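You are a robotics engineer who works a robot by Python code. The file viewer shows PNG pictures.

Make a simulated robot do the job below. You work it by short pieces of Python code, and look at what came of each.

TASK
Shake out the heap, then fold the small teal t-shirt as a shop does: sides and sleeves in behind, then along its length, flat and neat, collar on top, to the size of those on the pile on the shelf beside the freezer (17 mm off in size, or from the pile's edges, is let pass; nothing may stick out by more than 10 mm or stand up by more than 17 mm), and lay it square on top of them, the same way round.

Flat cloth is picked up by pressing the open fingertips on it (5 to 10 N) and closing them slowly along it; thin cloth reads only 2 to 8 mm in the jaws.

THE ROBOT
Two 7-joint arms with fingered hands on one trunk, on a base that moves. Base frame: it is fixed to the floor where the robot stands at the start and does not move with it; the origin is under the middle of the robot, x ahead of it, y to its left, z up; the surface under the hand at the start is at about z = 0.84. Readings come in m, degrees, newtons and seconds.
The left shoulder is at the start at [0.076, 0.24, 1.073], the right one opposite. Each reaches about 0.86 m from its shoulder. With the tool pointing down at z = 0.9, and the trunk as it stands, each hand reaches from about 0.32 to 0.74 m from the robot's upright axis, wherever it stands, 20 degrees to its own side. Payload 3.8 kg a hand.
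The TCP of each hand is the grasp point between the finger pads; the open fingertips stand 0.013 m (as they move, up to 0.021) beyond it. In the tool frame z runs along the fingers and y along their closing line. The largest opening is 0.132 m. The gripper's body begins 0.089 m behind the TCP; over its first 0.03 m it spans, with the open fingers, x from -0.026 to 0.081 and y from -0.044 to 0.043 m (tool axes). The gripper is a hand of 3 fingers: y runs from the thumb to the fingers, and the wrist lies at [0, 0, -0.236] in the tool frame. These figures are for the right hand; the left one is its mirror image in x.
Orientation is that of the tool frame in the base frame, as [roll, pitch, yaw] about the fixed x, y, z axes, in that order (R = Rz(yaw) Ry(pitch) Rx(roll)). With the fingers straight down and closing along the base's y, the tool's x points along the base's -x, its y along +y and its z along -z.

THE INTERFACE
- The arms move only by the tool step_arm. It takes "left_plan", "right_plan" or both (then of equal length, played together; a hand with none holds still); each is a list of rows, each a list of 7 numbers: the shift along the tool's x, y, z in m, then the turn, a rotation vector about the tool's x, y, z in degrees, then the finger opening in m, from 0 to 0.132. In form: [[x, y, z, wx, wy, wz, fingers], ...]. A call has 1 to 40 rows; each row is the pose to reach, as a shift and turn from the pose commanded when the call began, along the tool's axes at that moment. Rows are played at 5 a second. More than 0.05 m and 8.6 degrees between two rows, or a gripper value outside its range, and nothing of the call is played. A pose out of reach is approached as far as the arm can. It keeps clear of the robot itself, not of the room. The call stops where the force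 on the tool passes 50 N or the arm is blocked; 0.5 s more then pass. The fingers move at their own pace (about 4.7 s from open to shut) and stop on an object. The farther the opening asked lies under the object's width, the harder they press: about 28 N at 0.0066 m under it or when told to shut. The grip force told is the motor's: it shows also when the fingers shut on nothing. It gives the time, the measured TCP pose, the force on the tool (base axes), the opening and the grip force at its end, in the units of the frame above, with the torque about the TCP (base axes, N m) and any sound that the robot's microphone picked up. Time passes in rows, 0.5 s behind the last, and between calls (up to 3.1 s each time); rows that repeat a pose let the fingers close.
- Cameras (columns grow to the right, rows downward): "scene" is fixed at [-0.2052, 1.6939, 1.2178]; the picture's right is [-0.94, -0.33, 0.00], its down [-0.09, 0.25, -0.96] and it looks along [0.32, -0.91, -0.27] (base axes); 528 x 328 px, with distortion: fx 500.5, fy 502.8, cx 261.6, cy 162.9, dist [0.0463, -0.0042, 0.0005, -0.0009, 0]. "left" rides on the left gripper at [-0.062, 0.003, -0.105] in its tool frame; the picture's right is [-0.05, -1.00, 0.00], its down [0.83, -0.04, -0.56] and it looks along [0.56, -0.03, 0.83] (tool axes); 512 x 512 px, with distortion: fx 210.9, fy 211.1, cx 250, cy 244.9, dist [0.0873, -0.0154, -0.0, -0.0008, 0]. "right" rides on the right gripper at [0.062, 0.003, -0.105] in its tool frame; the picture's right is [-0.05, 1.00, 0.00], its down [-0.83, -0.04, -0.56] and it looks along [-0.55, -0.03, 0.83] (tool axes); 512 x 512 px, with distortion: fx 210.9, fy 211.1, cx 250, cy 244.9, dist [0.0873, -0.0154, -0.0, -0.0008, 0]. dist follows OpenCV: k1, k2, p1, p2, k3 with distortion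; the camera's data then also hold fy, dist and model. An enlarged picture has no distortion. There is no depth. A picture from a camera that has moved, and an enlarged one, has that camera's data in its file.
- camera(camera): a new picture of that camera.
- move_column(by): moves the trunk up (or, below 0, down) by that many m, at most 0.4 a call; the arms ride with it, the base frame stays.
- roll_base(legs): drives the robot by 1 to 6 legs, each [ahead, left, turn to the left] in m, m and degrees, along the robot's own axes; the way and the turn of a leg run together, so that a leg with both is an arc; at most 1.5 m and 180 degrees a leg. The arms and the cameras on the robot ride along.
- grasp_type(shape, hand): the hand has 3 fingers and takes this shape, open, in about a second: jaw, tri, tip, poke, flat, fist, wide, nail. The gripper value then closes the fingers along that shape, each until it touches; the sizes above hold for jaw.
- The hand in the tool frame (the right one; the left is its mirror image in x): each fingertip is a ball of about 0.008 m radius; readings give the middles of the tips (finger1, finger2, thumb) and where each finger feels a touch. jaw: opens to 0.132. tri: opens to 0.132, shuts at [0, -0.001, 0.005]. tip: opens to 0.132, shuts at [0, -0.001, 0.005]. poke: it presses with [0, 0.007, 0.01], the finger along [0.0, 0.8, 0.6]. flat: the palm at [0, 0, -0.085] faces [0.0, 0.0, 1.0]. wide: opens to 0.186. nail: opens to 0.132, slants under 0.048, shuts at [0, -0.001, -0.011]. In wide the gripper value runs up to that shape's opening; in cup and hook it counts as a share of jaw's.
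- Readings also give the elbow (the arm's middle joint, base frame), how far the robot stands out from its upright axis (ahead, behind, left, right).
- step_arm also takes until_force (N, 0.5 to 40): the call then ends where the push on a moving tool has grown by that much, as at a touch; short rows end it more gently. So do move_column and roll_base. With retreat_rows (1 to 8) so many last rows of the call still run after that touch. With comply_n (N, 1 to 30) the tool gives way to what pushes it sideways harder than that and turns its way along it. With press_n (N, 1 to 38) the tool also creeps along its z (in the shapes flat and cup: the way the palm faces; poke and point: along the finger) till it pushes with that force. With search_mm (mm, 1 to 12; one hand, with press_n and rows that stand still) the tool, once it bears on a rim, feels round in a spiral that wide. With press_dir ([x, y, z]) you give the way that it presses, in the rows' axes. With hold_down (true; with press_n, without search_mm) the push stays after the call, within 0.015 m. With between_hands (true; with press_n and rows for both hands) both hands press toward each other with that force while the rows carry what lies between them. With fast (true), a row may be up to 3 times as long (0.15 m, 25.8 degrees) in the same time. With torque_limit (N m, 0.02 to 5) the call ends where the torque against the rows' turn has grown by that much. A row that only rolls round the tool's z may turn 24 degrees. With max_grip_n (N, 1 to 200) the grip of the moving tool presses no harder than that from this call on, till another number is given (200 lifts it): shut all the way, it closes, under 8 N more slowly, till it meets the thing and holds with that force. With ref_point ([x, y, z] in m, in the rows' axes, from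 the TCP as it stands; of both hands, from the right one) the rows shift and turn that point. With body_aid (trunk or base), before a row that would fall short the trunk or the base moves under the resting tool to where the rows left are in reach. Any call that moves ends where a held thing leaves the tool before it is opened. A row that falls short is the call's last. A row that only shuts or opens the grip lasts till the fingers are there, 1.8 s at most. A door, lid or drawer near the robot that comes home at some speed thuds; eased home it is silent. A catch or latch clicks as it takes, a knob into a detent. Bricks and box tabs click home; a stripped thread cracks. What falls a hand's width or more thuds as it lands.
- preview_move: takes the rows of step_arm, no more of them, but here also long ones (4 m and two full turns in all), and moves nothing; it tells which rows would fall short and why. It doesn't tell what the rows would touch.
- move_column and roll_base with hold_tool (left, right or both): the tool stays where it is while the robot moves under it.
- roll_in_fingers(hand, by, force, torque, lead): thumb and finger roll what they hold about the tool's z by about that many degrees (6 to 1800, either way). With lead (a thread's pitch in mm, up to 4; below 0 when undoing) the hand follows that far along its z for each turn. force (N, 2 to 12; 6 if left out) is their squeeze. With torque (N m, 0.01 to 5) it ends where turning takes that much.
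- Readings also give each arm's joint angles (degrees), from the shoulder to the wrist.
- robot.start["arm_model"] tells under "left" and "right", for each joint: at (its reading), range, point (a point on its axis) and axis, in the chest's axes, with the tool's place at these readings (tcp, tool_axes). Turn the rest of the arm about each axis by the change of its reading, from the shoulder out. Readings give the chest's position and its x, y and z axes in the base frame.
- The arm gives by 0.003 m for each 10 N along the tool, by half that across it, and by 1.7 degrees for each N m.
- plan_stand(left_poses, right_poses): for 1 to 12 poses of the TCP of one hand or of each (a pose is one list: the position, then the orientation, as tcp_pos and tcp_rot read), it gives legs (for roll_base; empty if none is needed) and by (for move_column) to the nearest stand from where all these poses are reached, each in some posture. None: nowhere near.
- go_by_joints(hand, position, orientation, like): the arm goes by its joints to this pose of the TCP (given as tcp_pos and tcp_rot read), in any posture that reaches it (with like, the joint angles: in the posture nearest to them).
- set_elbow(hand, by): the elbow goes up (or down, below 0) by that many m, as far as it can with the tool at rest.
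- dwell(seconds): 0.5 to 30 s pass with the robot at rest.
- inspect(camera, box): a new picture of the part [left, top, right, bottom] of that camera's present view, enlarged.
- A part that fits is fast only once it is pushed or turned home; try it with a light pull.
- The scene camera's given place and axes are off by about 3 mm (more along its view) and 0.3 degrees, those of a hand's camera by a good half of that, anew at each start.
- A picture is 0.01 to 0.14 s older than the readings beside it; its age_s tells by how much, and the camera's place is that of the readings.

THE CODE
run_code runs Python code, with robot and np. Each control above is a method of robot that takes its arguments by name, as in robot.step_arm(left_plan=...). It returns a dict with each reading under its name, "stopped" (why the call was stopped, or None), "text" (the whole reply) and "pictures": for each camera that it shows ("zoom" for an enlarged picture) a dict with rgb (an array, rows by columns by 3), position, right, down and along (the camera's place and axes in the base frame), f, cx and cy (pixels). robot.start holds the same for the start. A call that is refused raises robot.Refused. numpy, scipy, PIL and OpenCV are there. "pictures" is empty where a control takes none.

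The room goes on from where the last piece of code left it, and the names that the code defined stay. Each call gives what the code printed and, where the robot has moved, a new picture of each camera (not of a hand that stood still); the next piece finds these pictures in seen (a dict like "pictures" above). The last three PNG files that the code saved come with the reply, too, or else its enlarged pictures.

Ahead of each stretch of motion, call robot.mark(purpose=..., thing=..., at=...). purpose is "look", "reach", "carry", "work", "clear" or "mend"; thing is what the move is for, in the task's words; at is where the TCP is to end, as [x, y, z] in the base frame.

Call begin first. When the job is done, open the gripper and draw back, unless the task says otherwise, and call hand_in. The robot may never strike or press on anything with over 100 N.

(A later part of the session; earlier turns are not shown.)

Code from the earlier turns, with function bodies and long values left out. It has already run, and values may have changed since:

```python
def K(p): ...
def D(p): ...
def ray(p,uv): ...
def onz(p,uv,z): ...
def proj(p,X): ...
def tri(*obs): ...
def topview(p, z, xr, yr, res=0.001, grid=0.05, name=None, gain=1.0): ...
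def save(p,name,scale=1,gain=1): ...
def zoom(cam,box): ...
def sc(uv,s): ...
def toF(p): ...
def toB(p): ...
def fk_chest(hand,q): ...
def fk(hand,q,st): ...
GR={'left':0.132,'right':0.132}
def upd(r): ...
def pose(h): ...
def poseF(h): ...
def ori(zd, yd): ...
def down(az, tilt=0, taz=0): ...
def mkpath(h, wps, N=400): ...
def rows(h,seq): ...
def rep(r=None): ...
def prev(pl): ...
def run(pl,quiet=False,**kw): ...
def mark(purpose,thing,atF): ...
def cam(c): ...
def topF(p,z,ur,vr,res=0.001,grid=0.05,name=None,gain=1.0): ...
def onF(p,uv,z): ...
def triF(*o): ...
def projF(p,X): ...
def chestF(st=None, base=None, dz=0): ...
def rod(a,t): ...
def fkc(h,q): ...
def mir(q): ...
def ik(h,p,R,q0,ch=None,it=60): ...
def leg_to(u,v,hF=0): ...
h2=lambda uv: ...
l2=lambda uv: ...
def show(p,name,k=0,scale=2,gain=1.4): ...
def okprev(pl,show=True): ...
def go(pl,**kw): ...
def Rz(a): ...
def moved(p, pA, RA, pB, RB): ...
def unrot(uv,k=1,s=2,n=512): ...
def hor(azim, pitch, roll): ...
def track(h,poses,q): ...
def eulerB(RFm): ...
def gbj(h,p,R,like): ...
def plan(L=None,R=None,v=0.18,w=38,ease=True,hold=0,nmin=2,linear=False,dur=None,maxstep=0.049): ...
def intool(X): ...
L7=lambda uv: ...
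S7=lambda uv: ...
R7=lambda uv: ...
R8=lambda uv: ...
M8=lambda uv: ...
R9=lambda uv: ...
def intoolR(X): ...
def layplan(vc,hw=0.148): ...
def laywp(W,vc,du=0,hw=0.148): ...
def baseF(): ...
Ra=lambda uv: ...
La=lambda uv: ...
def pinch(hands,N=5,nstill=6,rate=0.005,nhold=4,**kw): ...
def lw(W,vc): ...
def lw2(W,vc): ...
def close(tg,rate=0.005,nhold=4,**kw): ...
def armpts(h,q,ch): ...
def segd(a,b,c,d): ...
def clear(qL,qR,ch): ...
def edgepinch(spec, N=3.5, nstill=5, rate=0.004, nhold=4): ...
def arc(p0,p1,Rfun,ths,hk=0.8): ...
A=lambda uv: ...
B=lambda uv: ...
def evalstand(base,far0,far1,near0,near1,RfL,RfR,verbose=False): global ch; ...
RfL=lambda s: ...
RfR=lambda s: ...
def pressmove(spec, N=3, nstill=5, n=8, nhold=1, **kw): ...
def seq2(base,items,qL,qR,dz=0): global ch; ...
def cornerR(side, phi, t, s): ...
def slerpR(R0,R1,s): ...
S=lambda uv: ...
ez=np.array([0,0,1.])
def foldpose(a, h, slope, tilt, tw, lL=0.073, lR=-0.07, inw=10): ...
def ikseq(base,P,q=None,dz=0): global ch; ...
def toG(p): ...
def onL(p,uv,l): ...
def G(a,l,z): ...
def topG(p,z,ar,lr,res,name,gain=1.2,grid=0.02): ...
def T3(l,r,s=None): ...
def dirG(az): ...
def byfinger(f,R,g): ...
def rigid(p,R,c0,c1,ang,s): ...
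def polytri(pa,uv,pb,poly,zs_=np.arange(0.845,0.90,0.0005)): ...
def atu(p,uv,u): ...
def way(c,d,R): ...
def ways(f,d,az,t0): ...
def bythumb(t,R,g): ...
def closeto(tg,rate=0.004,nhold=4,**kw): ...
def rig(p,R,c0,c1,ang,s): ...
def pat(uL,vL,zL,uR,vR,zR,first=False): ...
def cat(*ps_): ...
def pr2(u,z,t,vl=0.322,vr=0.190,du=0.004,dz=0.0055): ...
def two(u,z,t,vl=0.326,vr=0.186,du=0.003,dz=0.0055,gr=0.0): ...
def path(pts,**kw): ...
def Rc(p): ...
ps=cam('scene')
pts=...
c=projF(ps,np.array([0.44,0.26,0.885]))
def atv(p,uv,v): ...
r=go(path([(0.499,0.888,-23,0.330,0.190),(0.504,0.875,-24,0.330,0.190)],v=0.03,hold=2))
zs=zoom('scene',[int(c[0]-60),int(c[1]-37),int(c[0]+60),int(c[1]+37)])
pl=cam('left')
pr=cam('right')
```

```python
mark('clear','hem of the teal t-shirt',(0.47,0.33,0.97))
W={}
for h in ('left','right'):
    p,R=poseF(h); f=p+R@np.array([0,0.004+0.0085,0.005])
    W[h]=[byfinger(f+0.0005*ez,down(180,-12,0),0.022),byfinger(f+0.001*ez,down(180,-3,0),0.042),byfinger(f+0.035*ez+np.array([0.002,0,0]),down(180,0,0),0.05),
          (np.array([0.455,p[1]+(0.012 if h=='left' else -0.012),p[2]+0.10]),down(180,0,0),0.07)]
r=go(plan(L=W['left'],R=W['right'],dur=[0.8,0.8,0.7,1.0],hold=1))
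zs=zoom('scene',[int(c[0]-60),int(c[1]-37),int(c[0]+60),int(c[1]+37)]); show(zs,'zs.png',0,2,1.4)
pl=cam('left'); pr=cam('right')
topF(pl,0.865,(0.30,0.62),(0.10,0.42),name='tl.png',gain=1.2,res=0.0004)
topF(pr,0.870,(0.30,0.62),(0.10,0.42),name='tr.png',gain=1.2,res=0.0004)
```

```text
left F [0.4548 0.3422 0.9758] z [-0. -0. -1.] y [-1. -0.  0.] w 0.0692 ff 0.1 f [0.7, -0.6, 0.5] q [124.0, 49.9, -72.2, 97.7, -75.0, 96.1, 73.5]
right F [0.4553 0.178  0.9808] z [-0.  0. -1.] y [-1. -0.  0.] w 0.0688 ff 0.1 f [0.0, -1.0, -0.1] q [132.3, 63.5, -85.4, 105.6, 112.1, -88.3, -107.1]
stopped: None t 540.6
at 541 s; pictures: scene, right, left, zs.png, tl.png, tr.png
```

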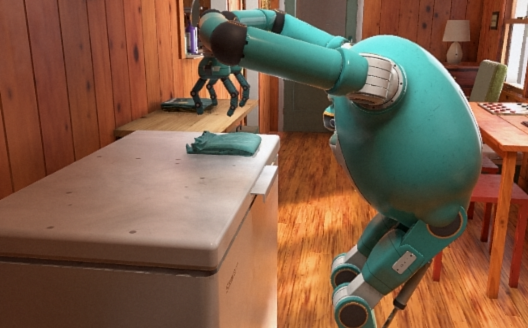

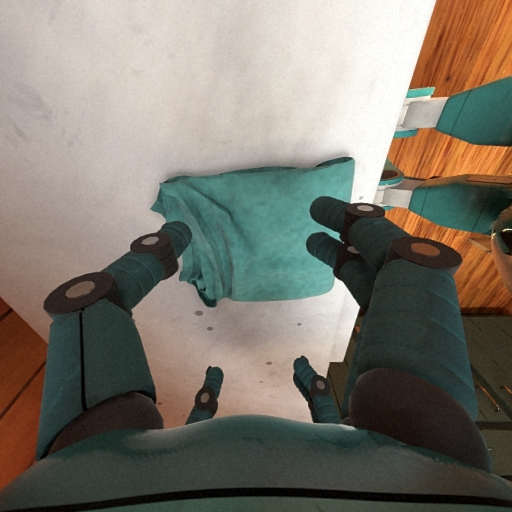

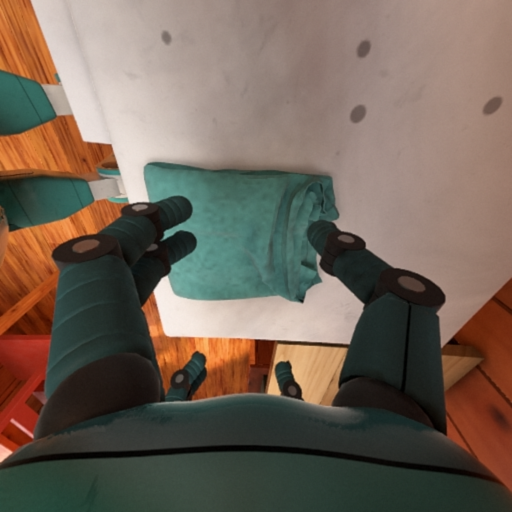

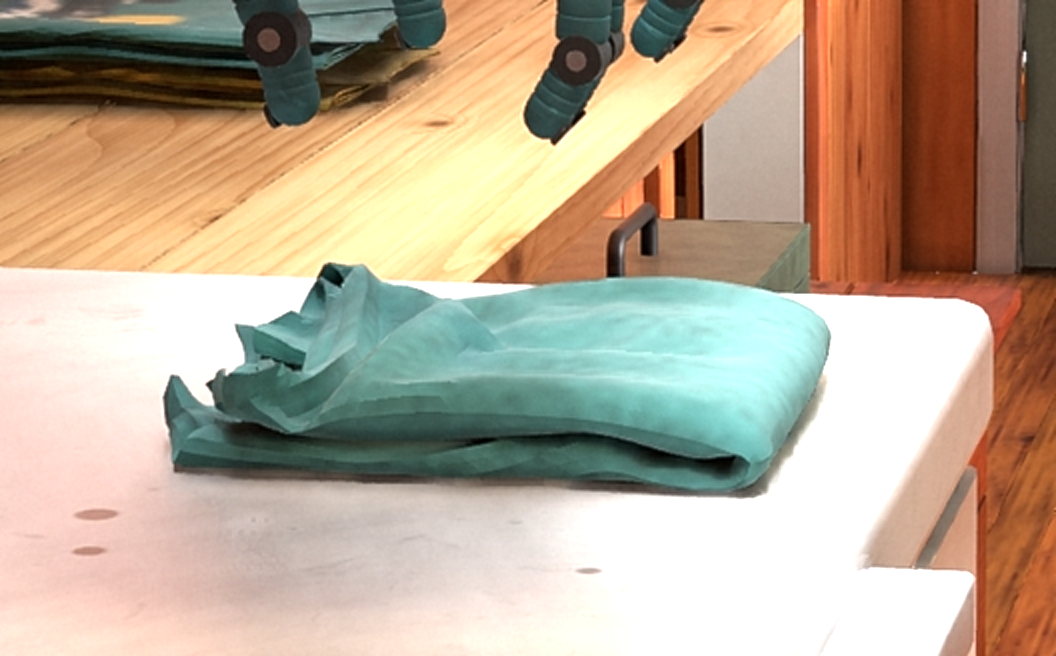

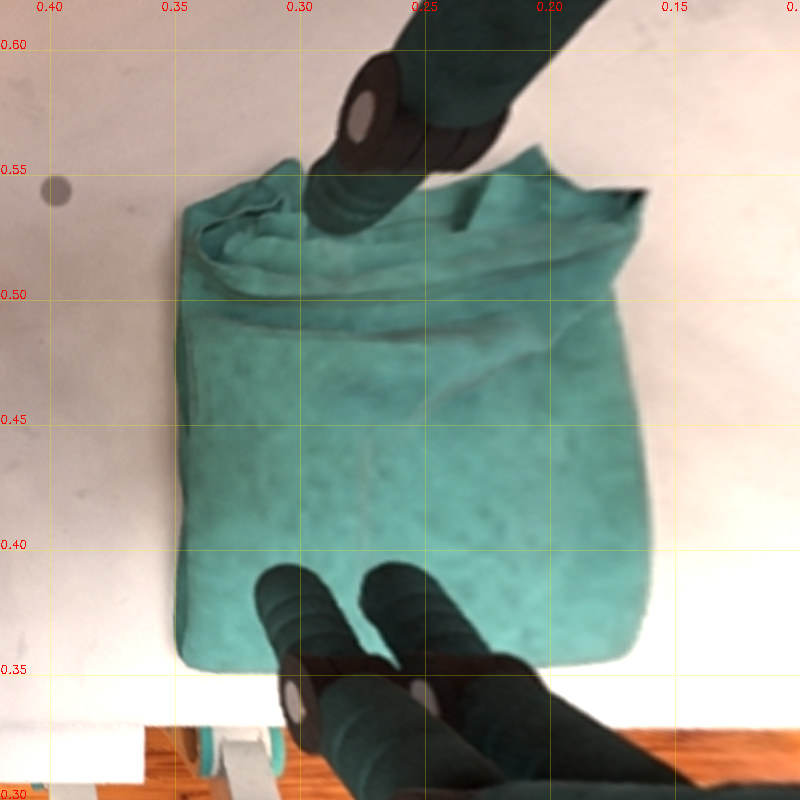

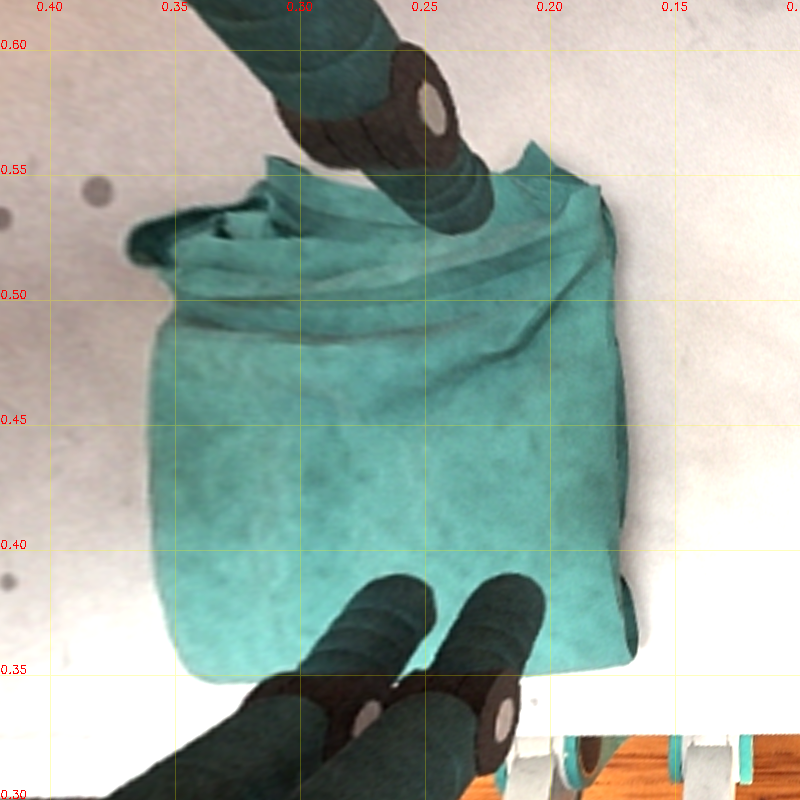

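```python
zl=zoom('left',[230,160,370,310]); show(zl,'l.png',0,2,1.6)
zr=zoom('right',[135,165,285,315]); show(zr,'r.png',0,2,1.5)
cs=projF(ps,np.array([0.51,0.27,0.875]))
zs2=zoom('scene',[int(cs[0]-27),int(cs[1]-17),int(cs[0]+27),int(cs[1]+17)]); show(zs2,'zs.png',0,2,1.6)
```

```text
at 541 s; pictures: l.png, r.png, zs.png
```

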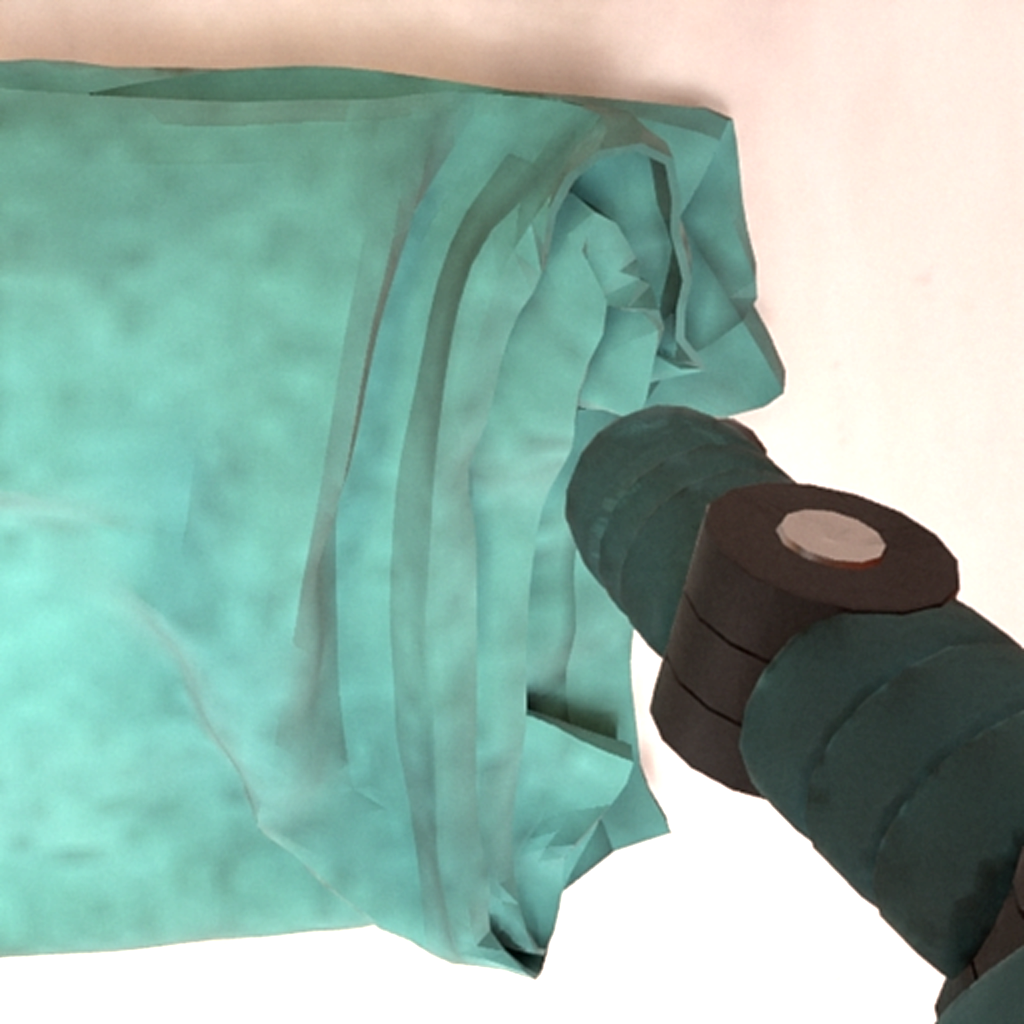

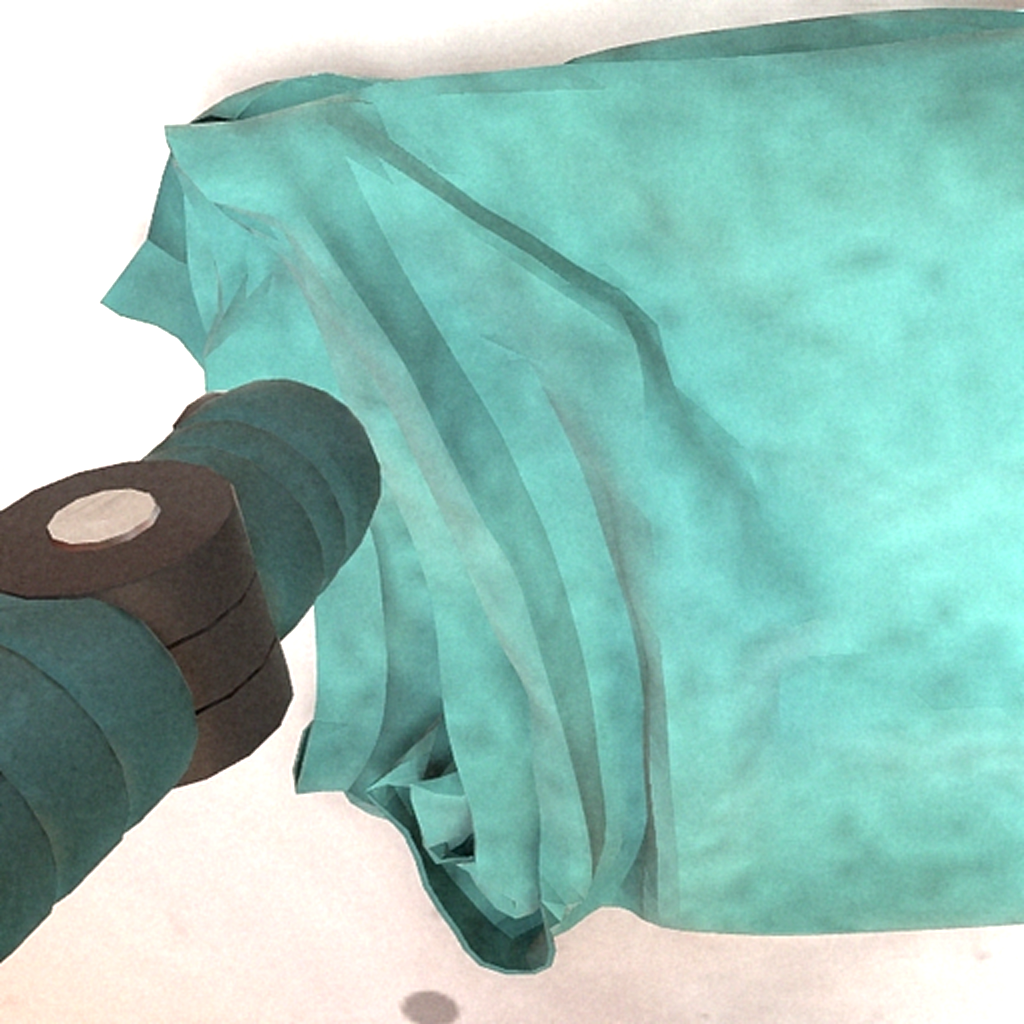

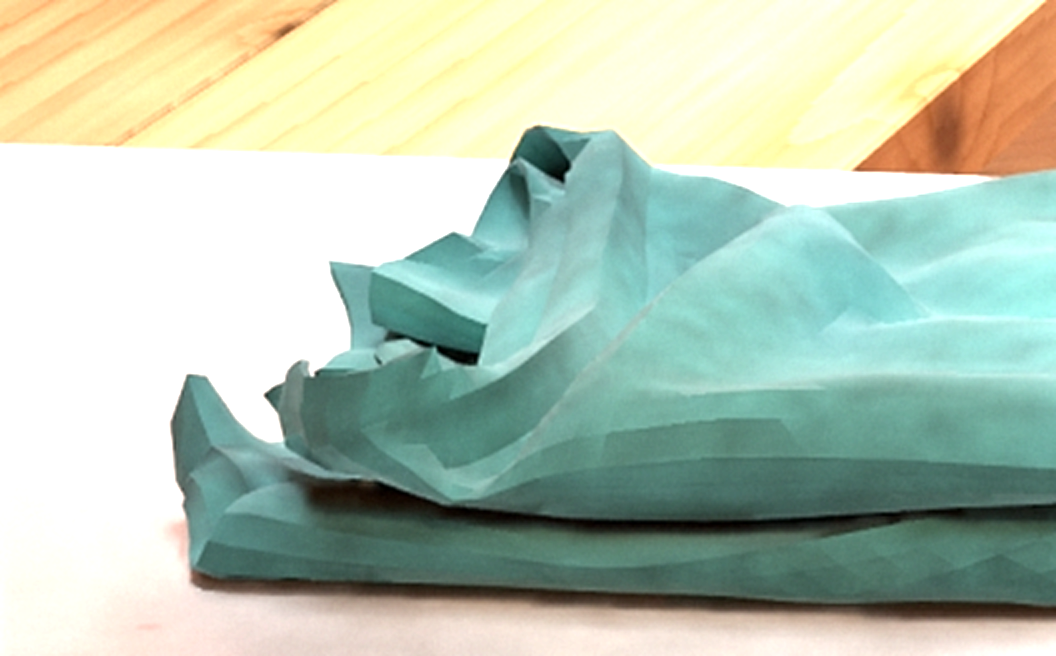

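```python
g=0.058; Rp=down(180,-0.5,0)
mark('work','length fold of the teal t-shirt',(0.395,0.329,0.866))
r=go(plan(L=[((0.397,0.330,0.915),Rp,g),((0.394,0.329,0.8655),Rp,g)],R=[((0.402,0.187,0.92),Rp,g),((0.399,0.187,0.871),Rp,g)],dur=[0.9,0.9],hold=5))
print(r.get('left_mean force'),r.get('right_mean force'))
mark('work','hem of the teal t-shirt',(0.48,0.285,0.868))
Rs=down(180,-2,0)
tS=np.array([0.503,0.286,0.8650])
wl=[((0.397,0.329,0.905),Rp,0.05),bythumb(tS+0.05*ez,Rs,0.036),bythumb(tS,Rs,0.034)]
wr=[((0.399,0.187,0.91),Rp,g),((0.42,0.15,0.95),Rp,0.05),((0.45,0.13,0.965),Rp,0.045)]
r=go(plan(L=wl,R=wr,dur=[0.7,0.9,0.9],hold=3))
print(r.get('left_mean force'))
show(zoom('left',[170,140,370,340]),'l.png',0,2,1.6); show(zoom('right',[150,180,330,360]),'r.png',0,2,1.5)
zs=zoom('scene',[int(c[0]-60),int(c[1]-37),int(c[0]+60),int(c[1]+37)]); show(zs,'zs.png',0,2,1.4)
```

```text
left F [0.3944 0.3291 0.8683] z [-0.01 -0.01 -1.  ] y [-1.    0.    0.01] w 0.0573 ff 0.0 f [-0.9, 0.4, 8.7] q [114.5, 49.0, -76.9, 113.7, -84.6, 86.1, 86.5]
right F [0.3988 0.1875 0.8736] z [-0.01  0.   -1.  ] y [-1.    0.    0.01] w 0.0573 ff 0.1 f [0.2, -1.6, 7.1] q [125.1, 62.0, -91.7, 121.0, 101.1, -75.5, -93.4]
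stopped: None t 544.2
[-0.54, 0.22, 9.18] [0.34, -1.67, 7.26]
left F [0.398  0.328  0.9027] z [-0.01  0.01 -1.  ] y [-1.   -0.    0.01] w 0.0462 ff 0.1 f [0.2, -0.5, 0.6] q [117.7, 49.1, -74.5, 111.9, -80.4, 89.6, 85.6]
right F [0.399  0.1859 0.9092] z [-0.01  0.   -1.  ] y [-1.    0.    0.01] w 0.0581 ff 0.2 f [0.0, -0.6, 0.2] q [127.9, 63.6, -88.7, 120.3, 105.7, -79.3, -94.9]
stopped: stopped in row 5 (left hand): the held thing left the tool; the commanded pose is now the measured one t 545.6
None
at 546 s; pictures: scene, right, left, l.png, r.png, zs.png
```

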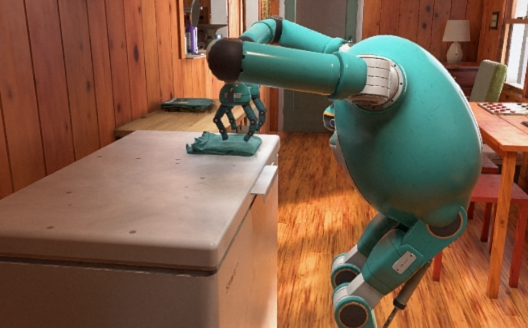

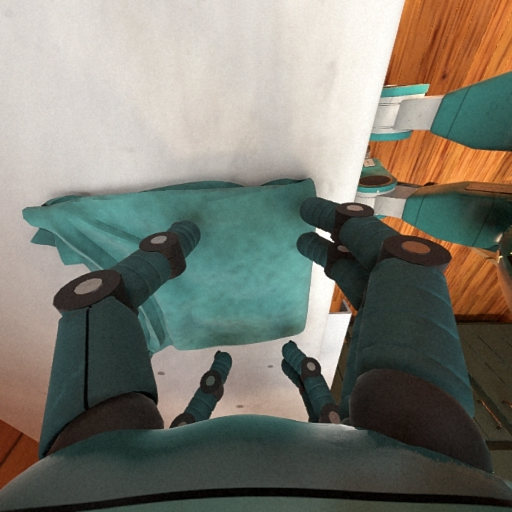

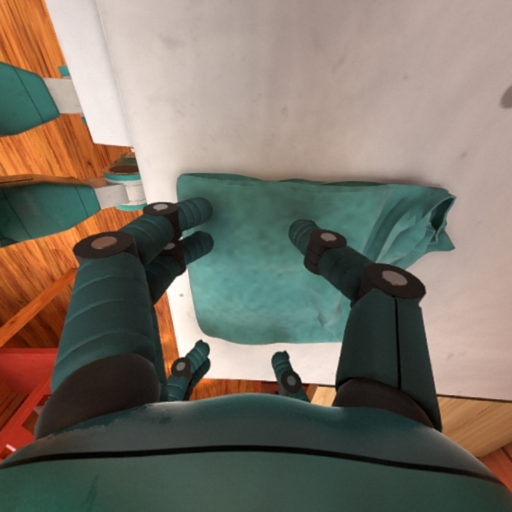

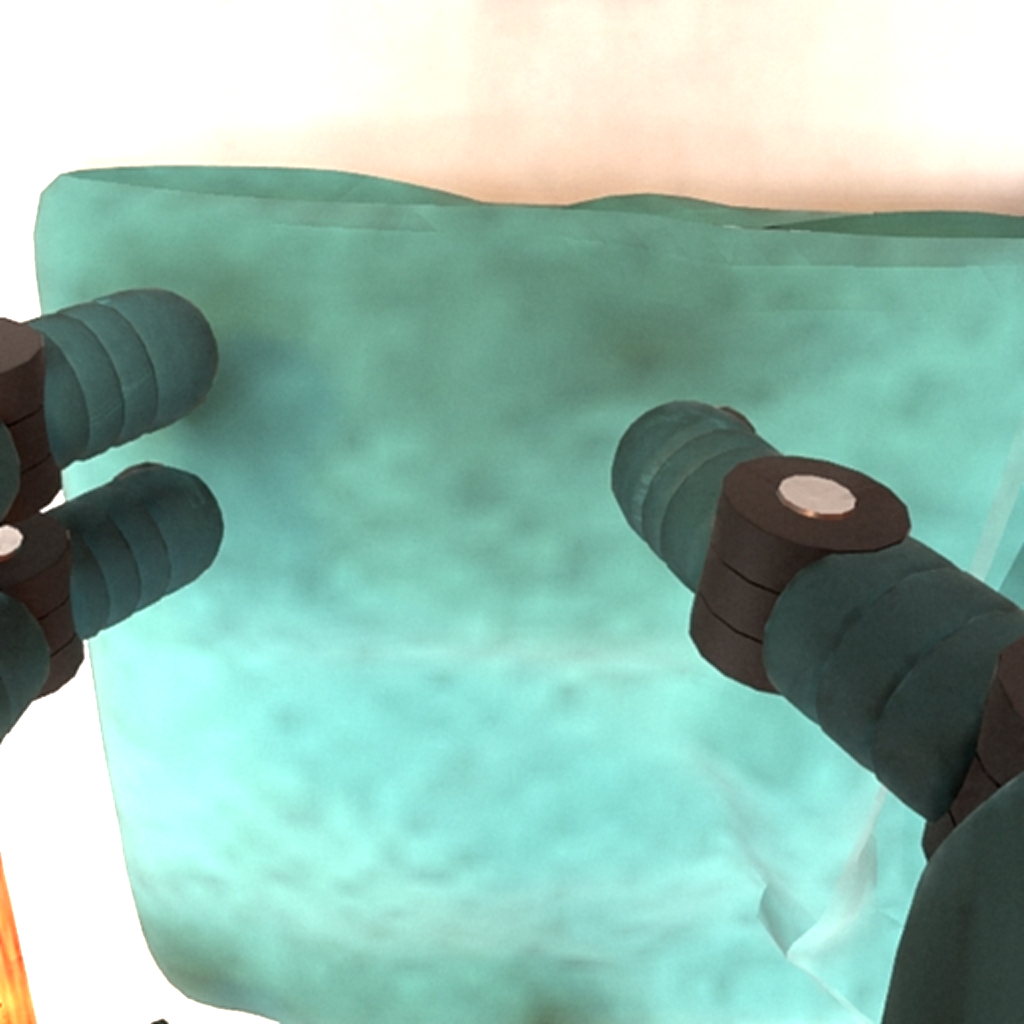

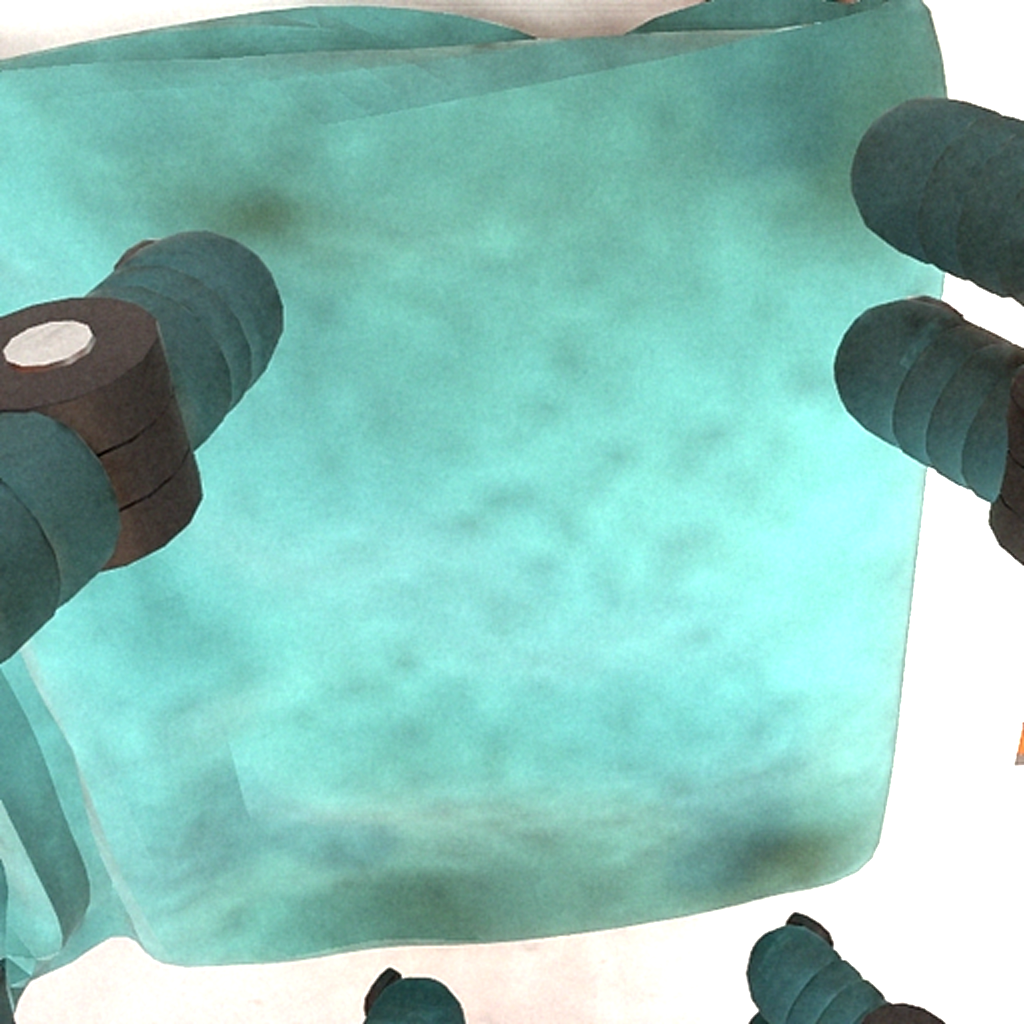

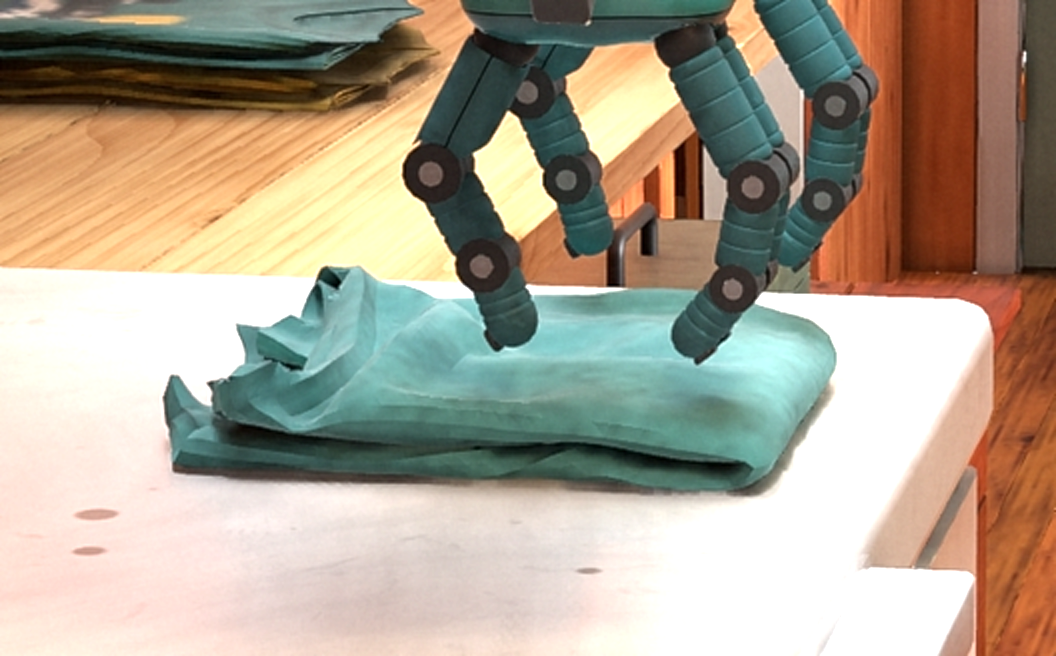

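```python
wl=[((0.44,0.305,0.922),Rp,0.04),bythumb(tS+0.045*ez,Rs,0.034),bythumb(tS,Rs,0.034)]
wr=[((0.42,0.16,0.945),Rp,0.05),((0.44,0.135,0.96),Rp,0.045),((0.45,0.13,0.965),Rp,0.045)]
r=go(plan(L=wl,R=wr,dur=[0.7,0.6,0.9],hold=3))
print(r.get('left_mean force'))
show(zoom('left',[170,140,370,340]),'l.png',0,2,1.6); show(zoom('right',[150,180,330,360]),'r.png',0,2,1.5)
zs=zoom('scene',[int(c[0]-60),int(c[1]-37),int(c[0]+60),int(c[1]+37)]); show(zs,'zs.png',0,2,1.4)
```

```text
left F [0.4774 0.2858 0.8707] z [-0.03 -0.   -1.  ] y [-1.    0.    0.03] w 0.034 ff 0.1 f [0.0, -0.3, 1.9] q [116.2, 37.2, -77.0, 87.9, -83.8, 88.8, 72.6]
right F [0.4498 0.13   0.9652] z [-0.01 -0.   -1.  ] y [-1.    0.    0.01] w 0.0455 ff 0.1 f [-0.1, -0.8, 0.2] q [130.0, 71.4, -86.6, 110.8, 110.8, -87.3, -110.6]
stopped: None t 548.8
[0.1, -0.19, 1.9]
at 549 s; pictures: scene, right, left, l.png, r.png, zs.png
```

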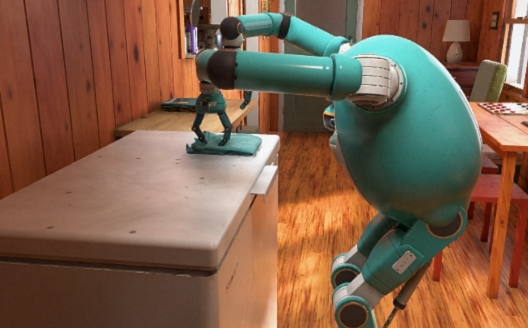

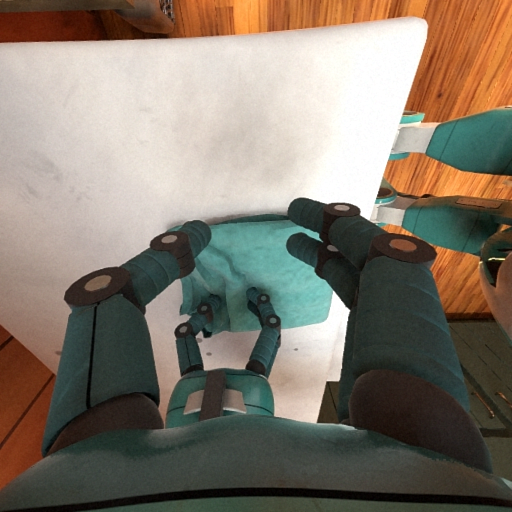

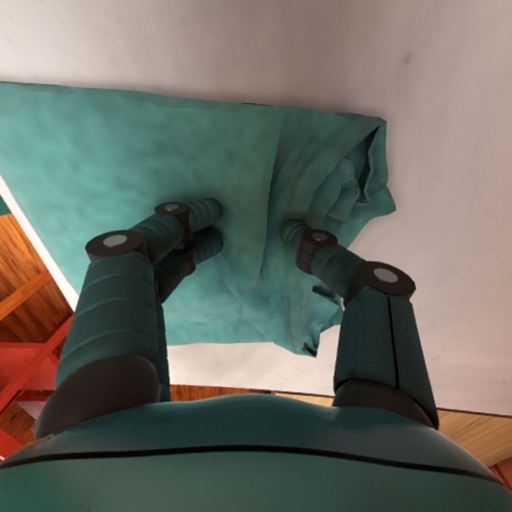

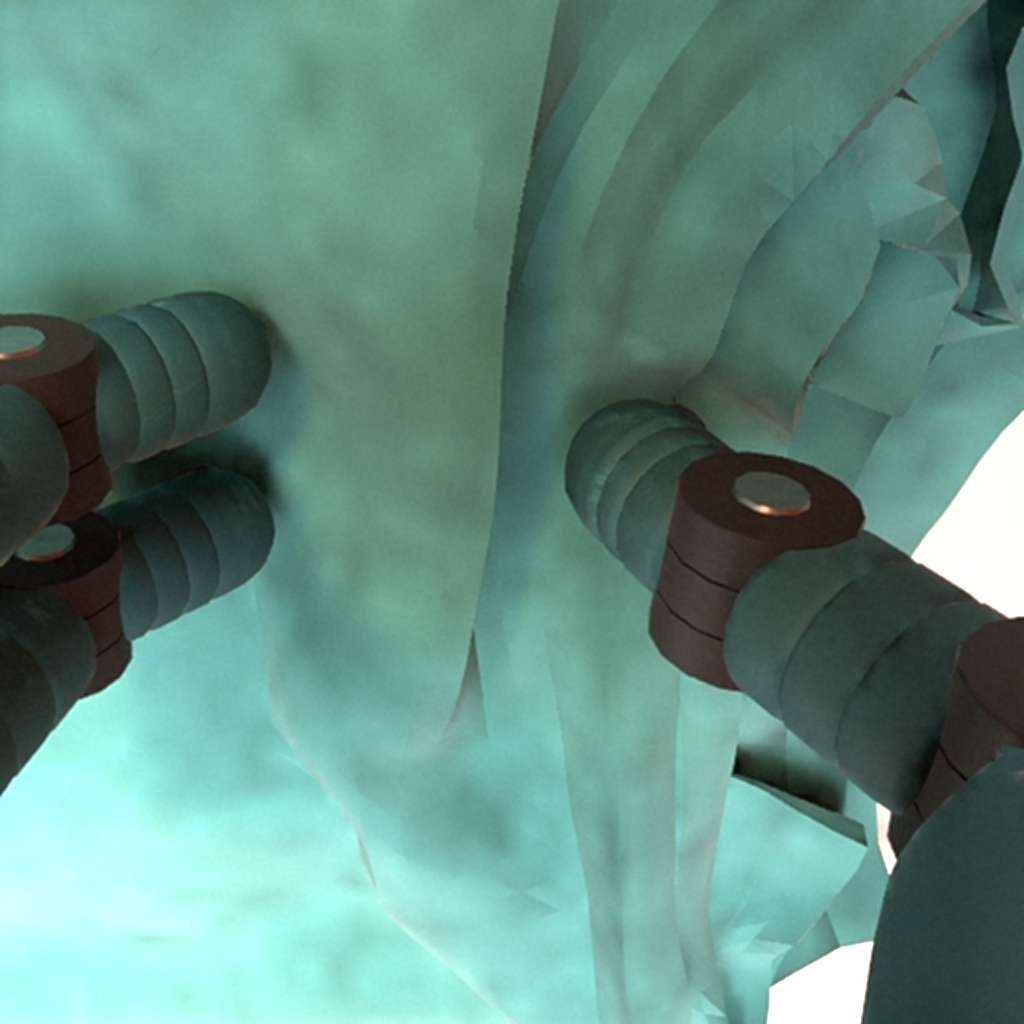

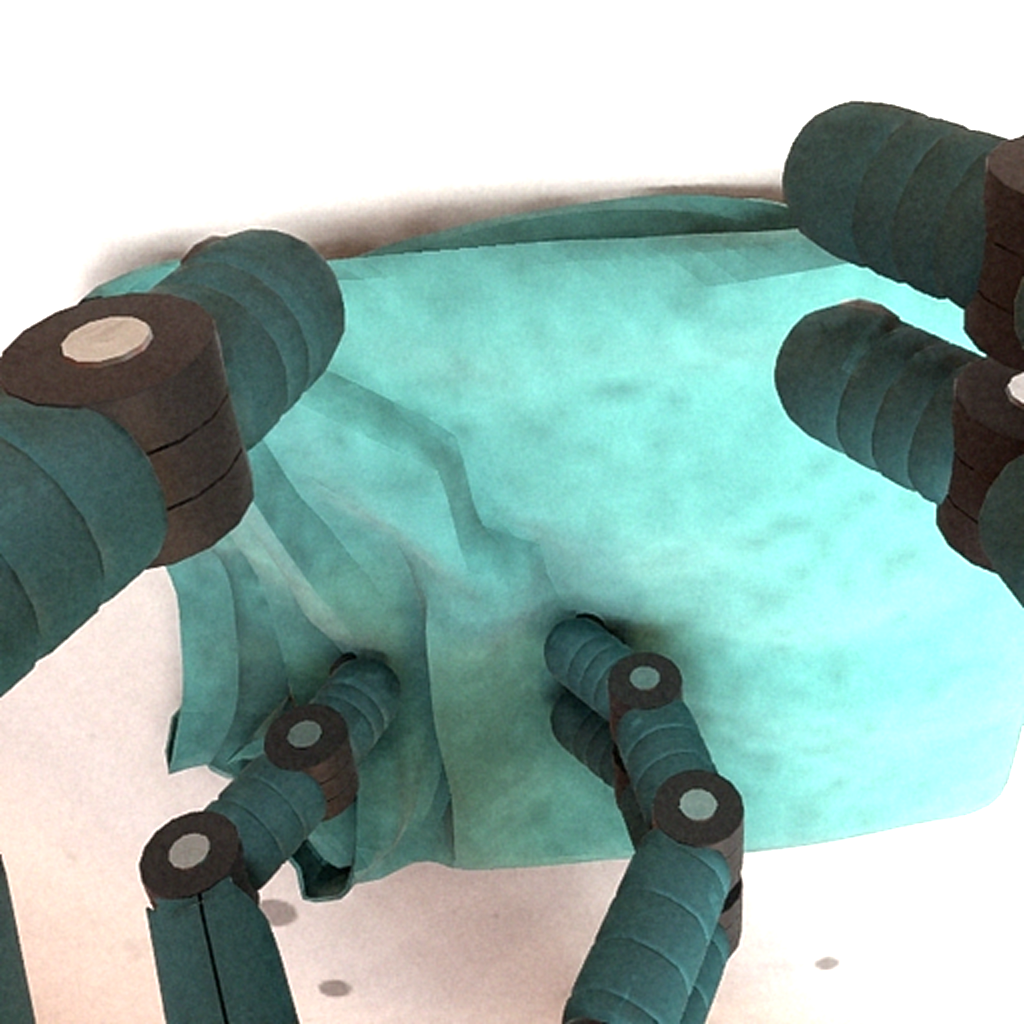

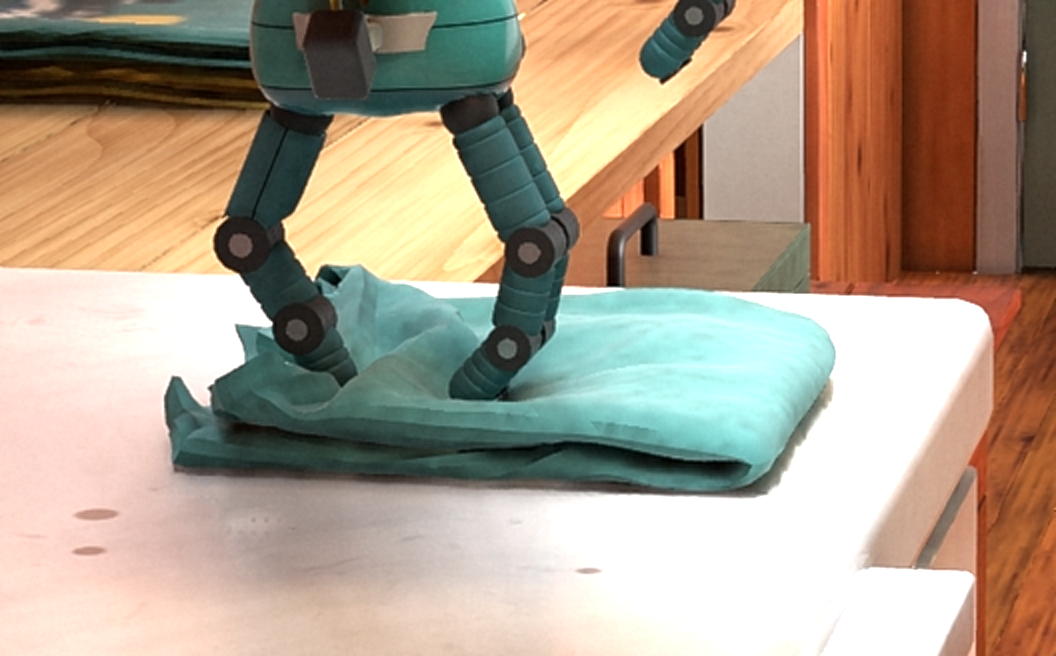

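```python
p,R=poseF('left'); f=p+R@np.array([0,0.017+0.0085,0.005])
wl=[byfinger(f-0.0012*ez,down(180,-4,0),0.036),byfinger(f-0.0012*ez,down(180,-3.5,0),0.048),byfinger(f-0.0012*ez,down(180,-3.5,0),0.060)]
r=go(plan(L=wl,dur=[0.4,0.6,0.6],linear=True,ease=False,hold=3))
print(r.get('left_mean force'))
show(zoom('left',[170,120,400,350]),'l.png',0,2,1.6); show(zoom('right',[150,180,330,360]),'r.png',0,2,1.5)
zs=zoom('scene',[int(c[0]-60),int(c[1]-37),int(c[0]+60),int(c[1]+37)]); show(zs,'zs.png',0,2,1.4)
```

```text
left F [0.4908 0.2865 0.8679] z [-0.07  0.   -1.  ] y [-1.   -0.    0.07] w 0.0363 ff 2.2 f [-0.7, -0.7, 2.2] q [116.0, 35.3, -77.0, 81.9, -82.5, 90.1, 68.4]
right F [0.4497 0.13   0.9653] z [-0.01  0.   -1.  ] y [-1.    0.    0.01] w 0.0455 ff 0.1 f [0.0, -0.8, 0.4] q [130.0, 71.4, -86.6, 110.7, 110.8, -87.3, -110.6]
stopped: None t 551.5
[-0.34, -0.65, 1.79]
at 552 s; pictures: scene, left, l.png, r.png, zs.png
```

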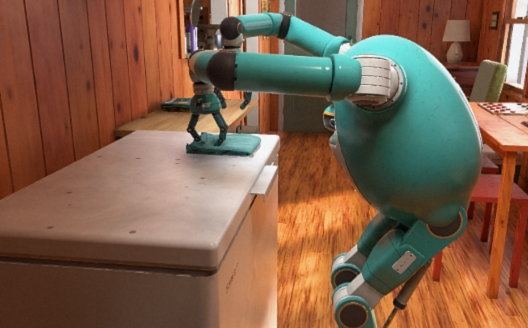

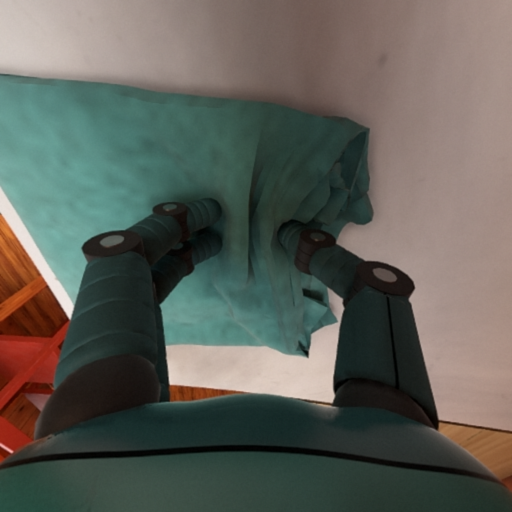

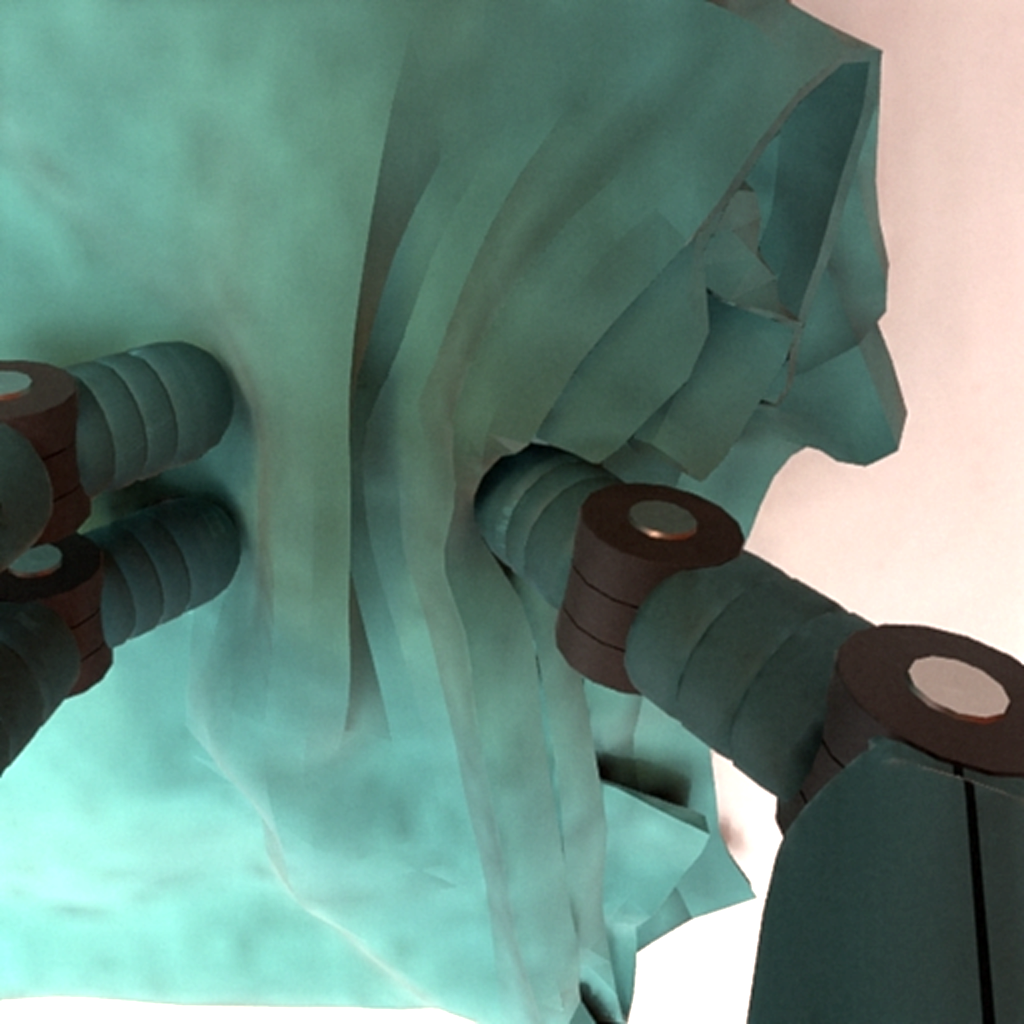

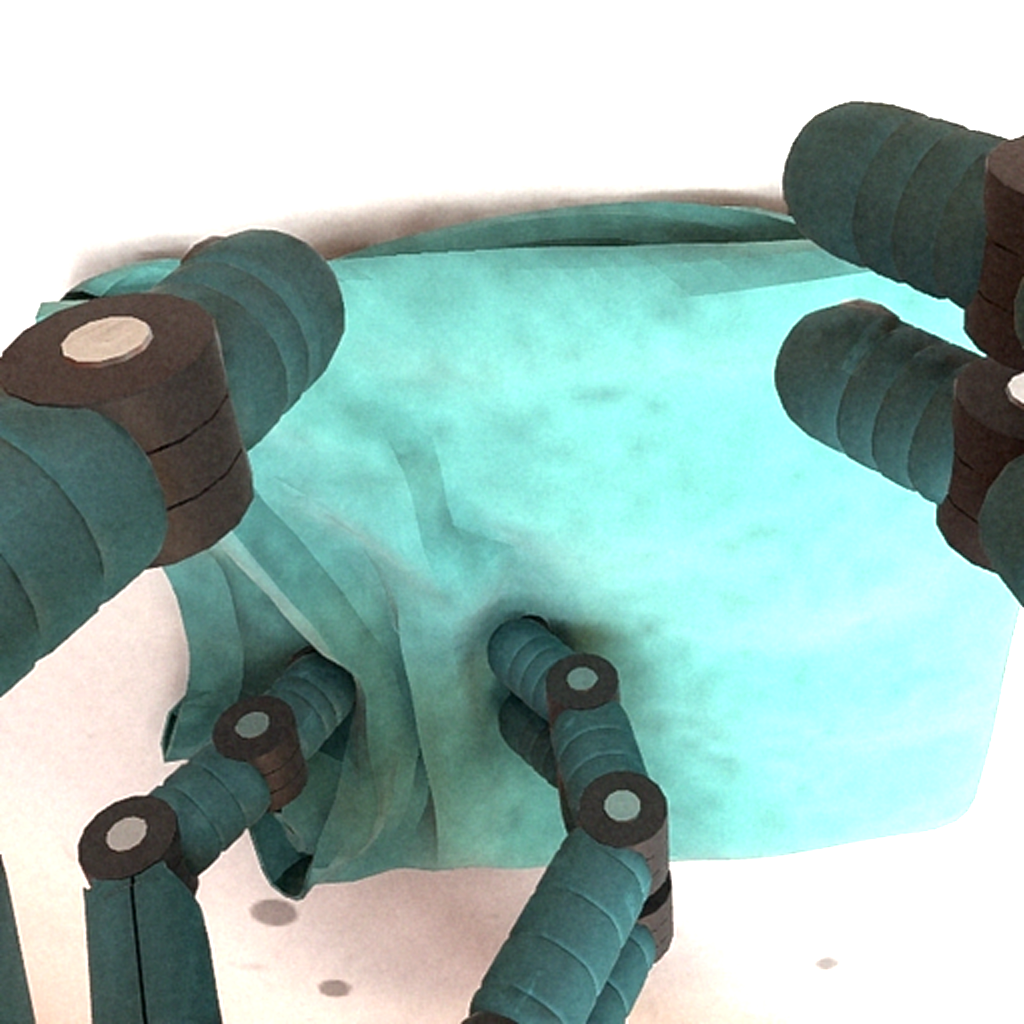

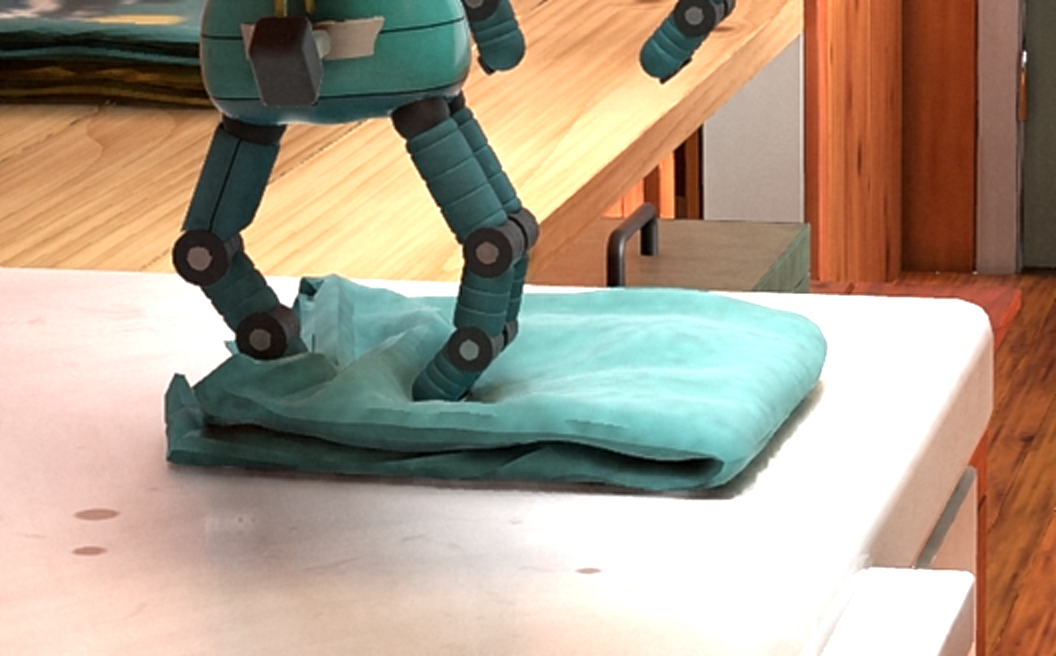

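```python
print(r['text'][:2500]); print(GR)
print([round(q[2],4) for q in plan(L=wl,dur=[0.4,0.6,0.6],linear=True,ease=False,hold=3)['left']])
```

```text
time_s: 551.5
left_tcp_pos: [0.4317, 0.3696, 0.8679]
left_tcp_rot: [176.1, 0.1, -79.7]
left_contact_force: [-0.7, -0.7, 2.2]
left_mean force: [-0.34, -0.65, 1.79]
left_ft_torque: [0.06, 0.05, -0.02]
left_grip_width: 0.0363
left_finger_force: 2.2
left_shape: jaw
left_fingertips: [[-0.0123, 0.0252, 0.0049], [0.0121, 0.0247, 0.0049], [-0.0001, -0.023, 0.0025]]
left_joint angles: [116.0, 35.3, -77.0, 81.9, -82.5, 90.1, 68.4]
left_elbow: [0.2659, 0.6092, 1.109]
right_tcp_pos: [0.4192, 0.2083, 0.9653]
right_tcp_rot: [179.4, 0.0, -79.8]
right_contact_force: [0.0, -0.8, 0.4]
right_mean force: [0.01, -0.84, 0.22]
right_ft_torque: [0.14, 0.01, 0.0]
right_grip_width: 0.0455
right_finger_force: 0.1
right_shape: jaw
right_fingertips: [[0.0122, 0.0301, 0.0052], [-0.0121, 0.0309, 0.0055], [-0.0001, -0.0322, 0.0042]]
right_joint angles: [130.0, 71.4, -86.6, 110.7, 110.8, -87.3, -110.6]
right_elbow: [0.3411, -0.0789, 1.2057]
left joints allow a turn about the tool's z of: [240.0, -100.0]
trunk travel left (down, up): [-0.381, 0.101]
robot x, y, heading: [-0.0681, 0.2612, 13.4]
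stands out: [0.58, 0.28, 0.32, 0.49]
chest position: [-0.0319, 0.2686, 1.0809]
chest axes: [[0.8733, 0.2104, -0.4394], [-0.2342, 0.9722, 0.0], [0.4272, 0.1029, 0.8983]]
stops so far: 1
{'left': 0.06, 'right': 0.045}
[0.054, 0.048, 0.042, 0.036, 0.04, 0.044, 0.048, 0.052, 0.056, 0.06, 0.06, 0.06, 0.06]
at 552 s; pictures: none, as the robot has not moved
```

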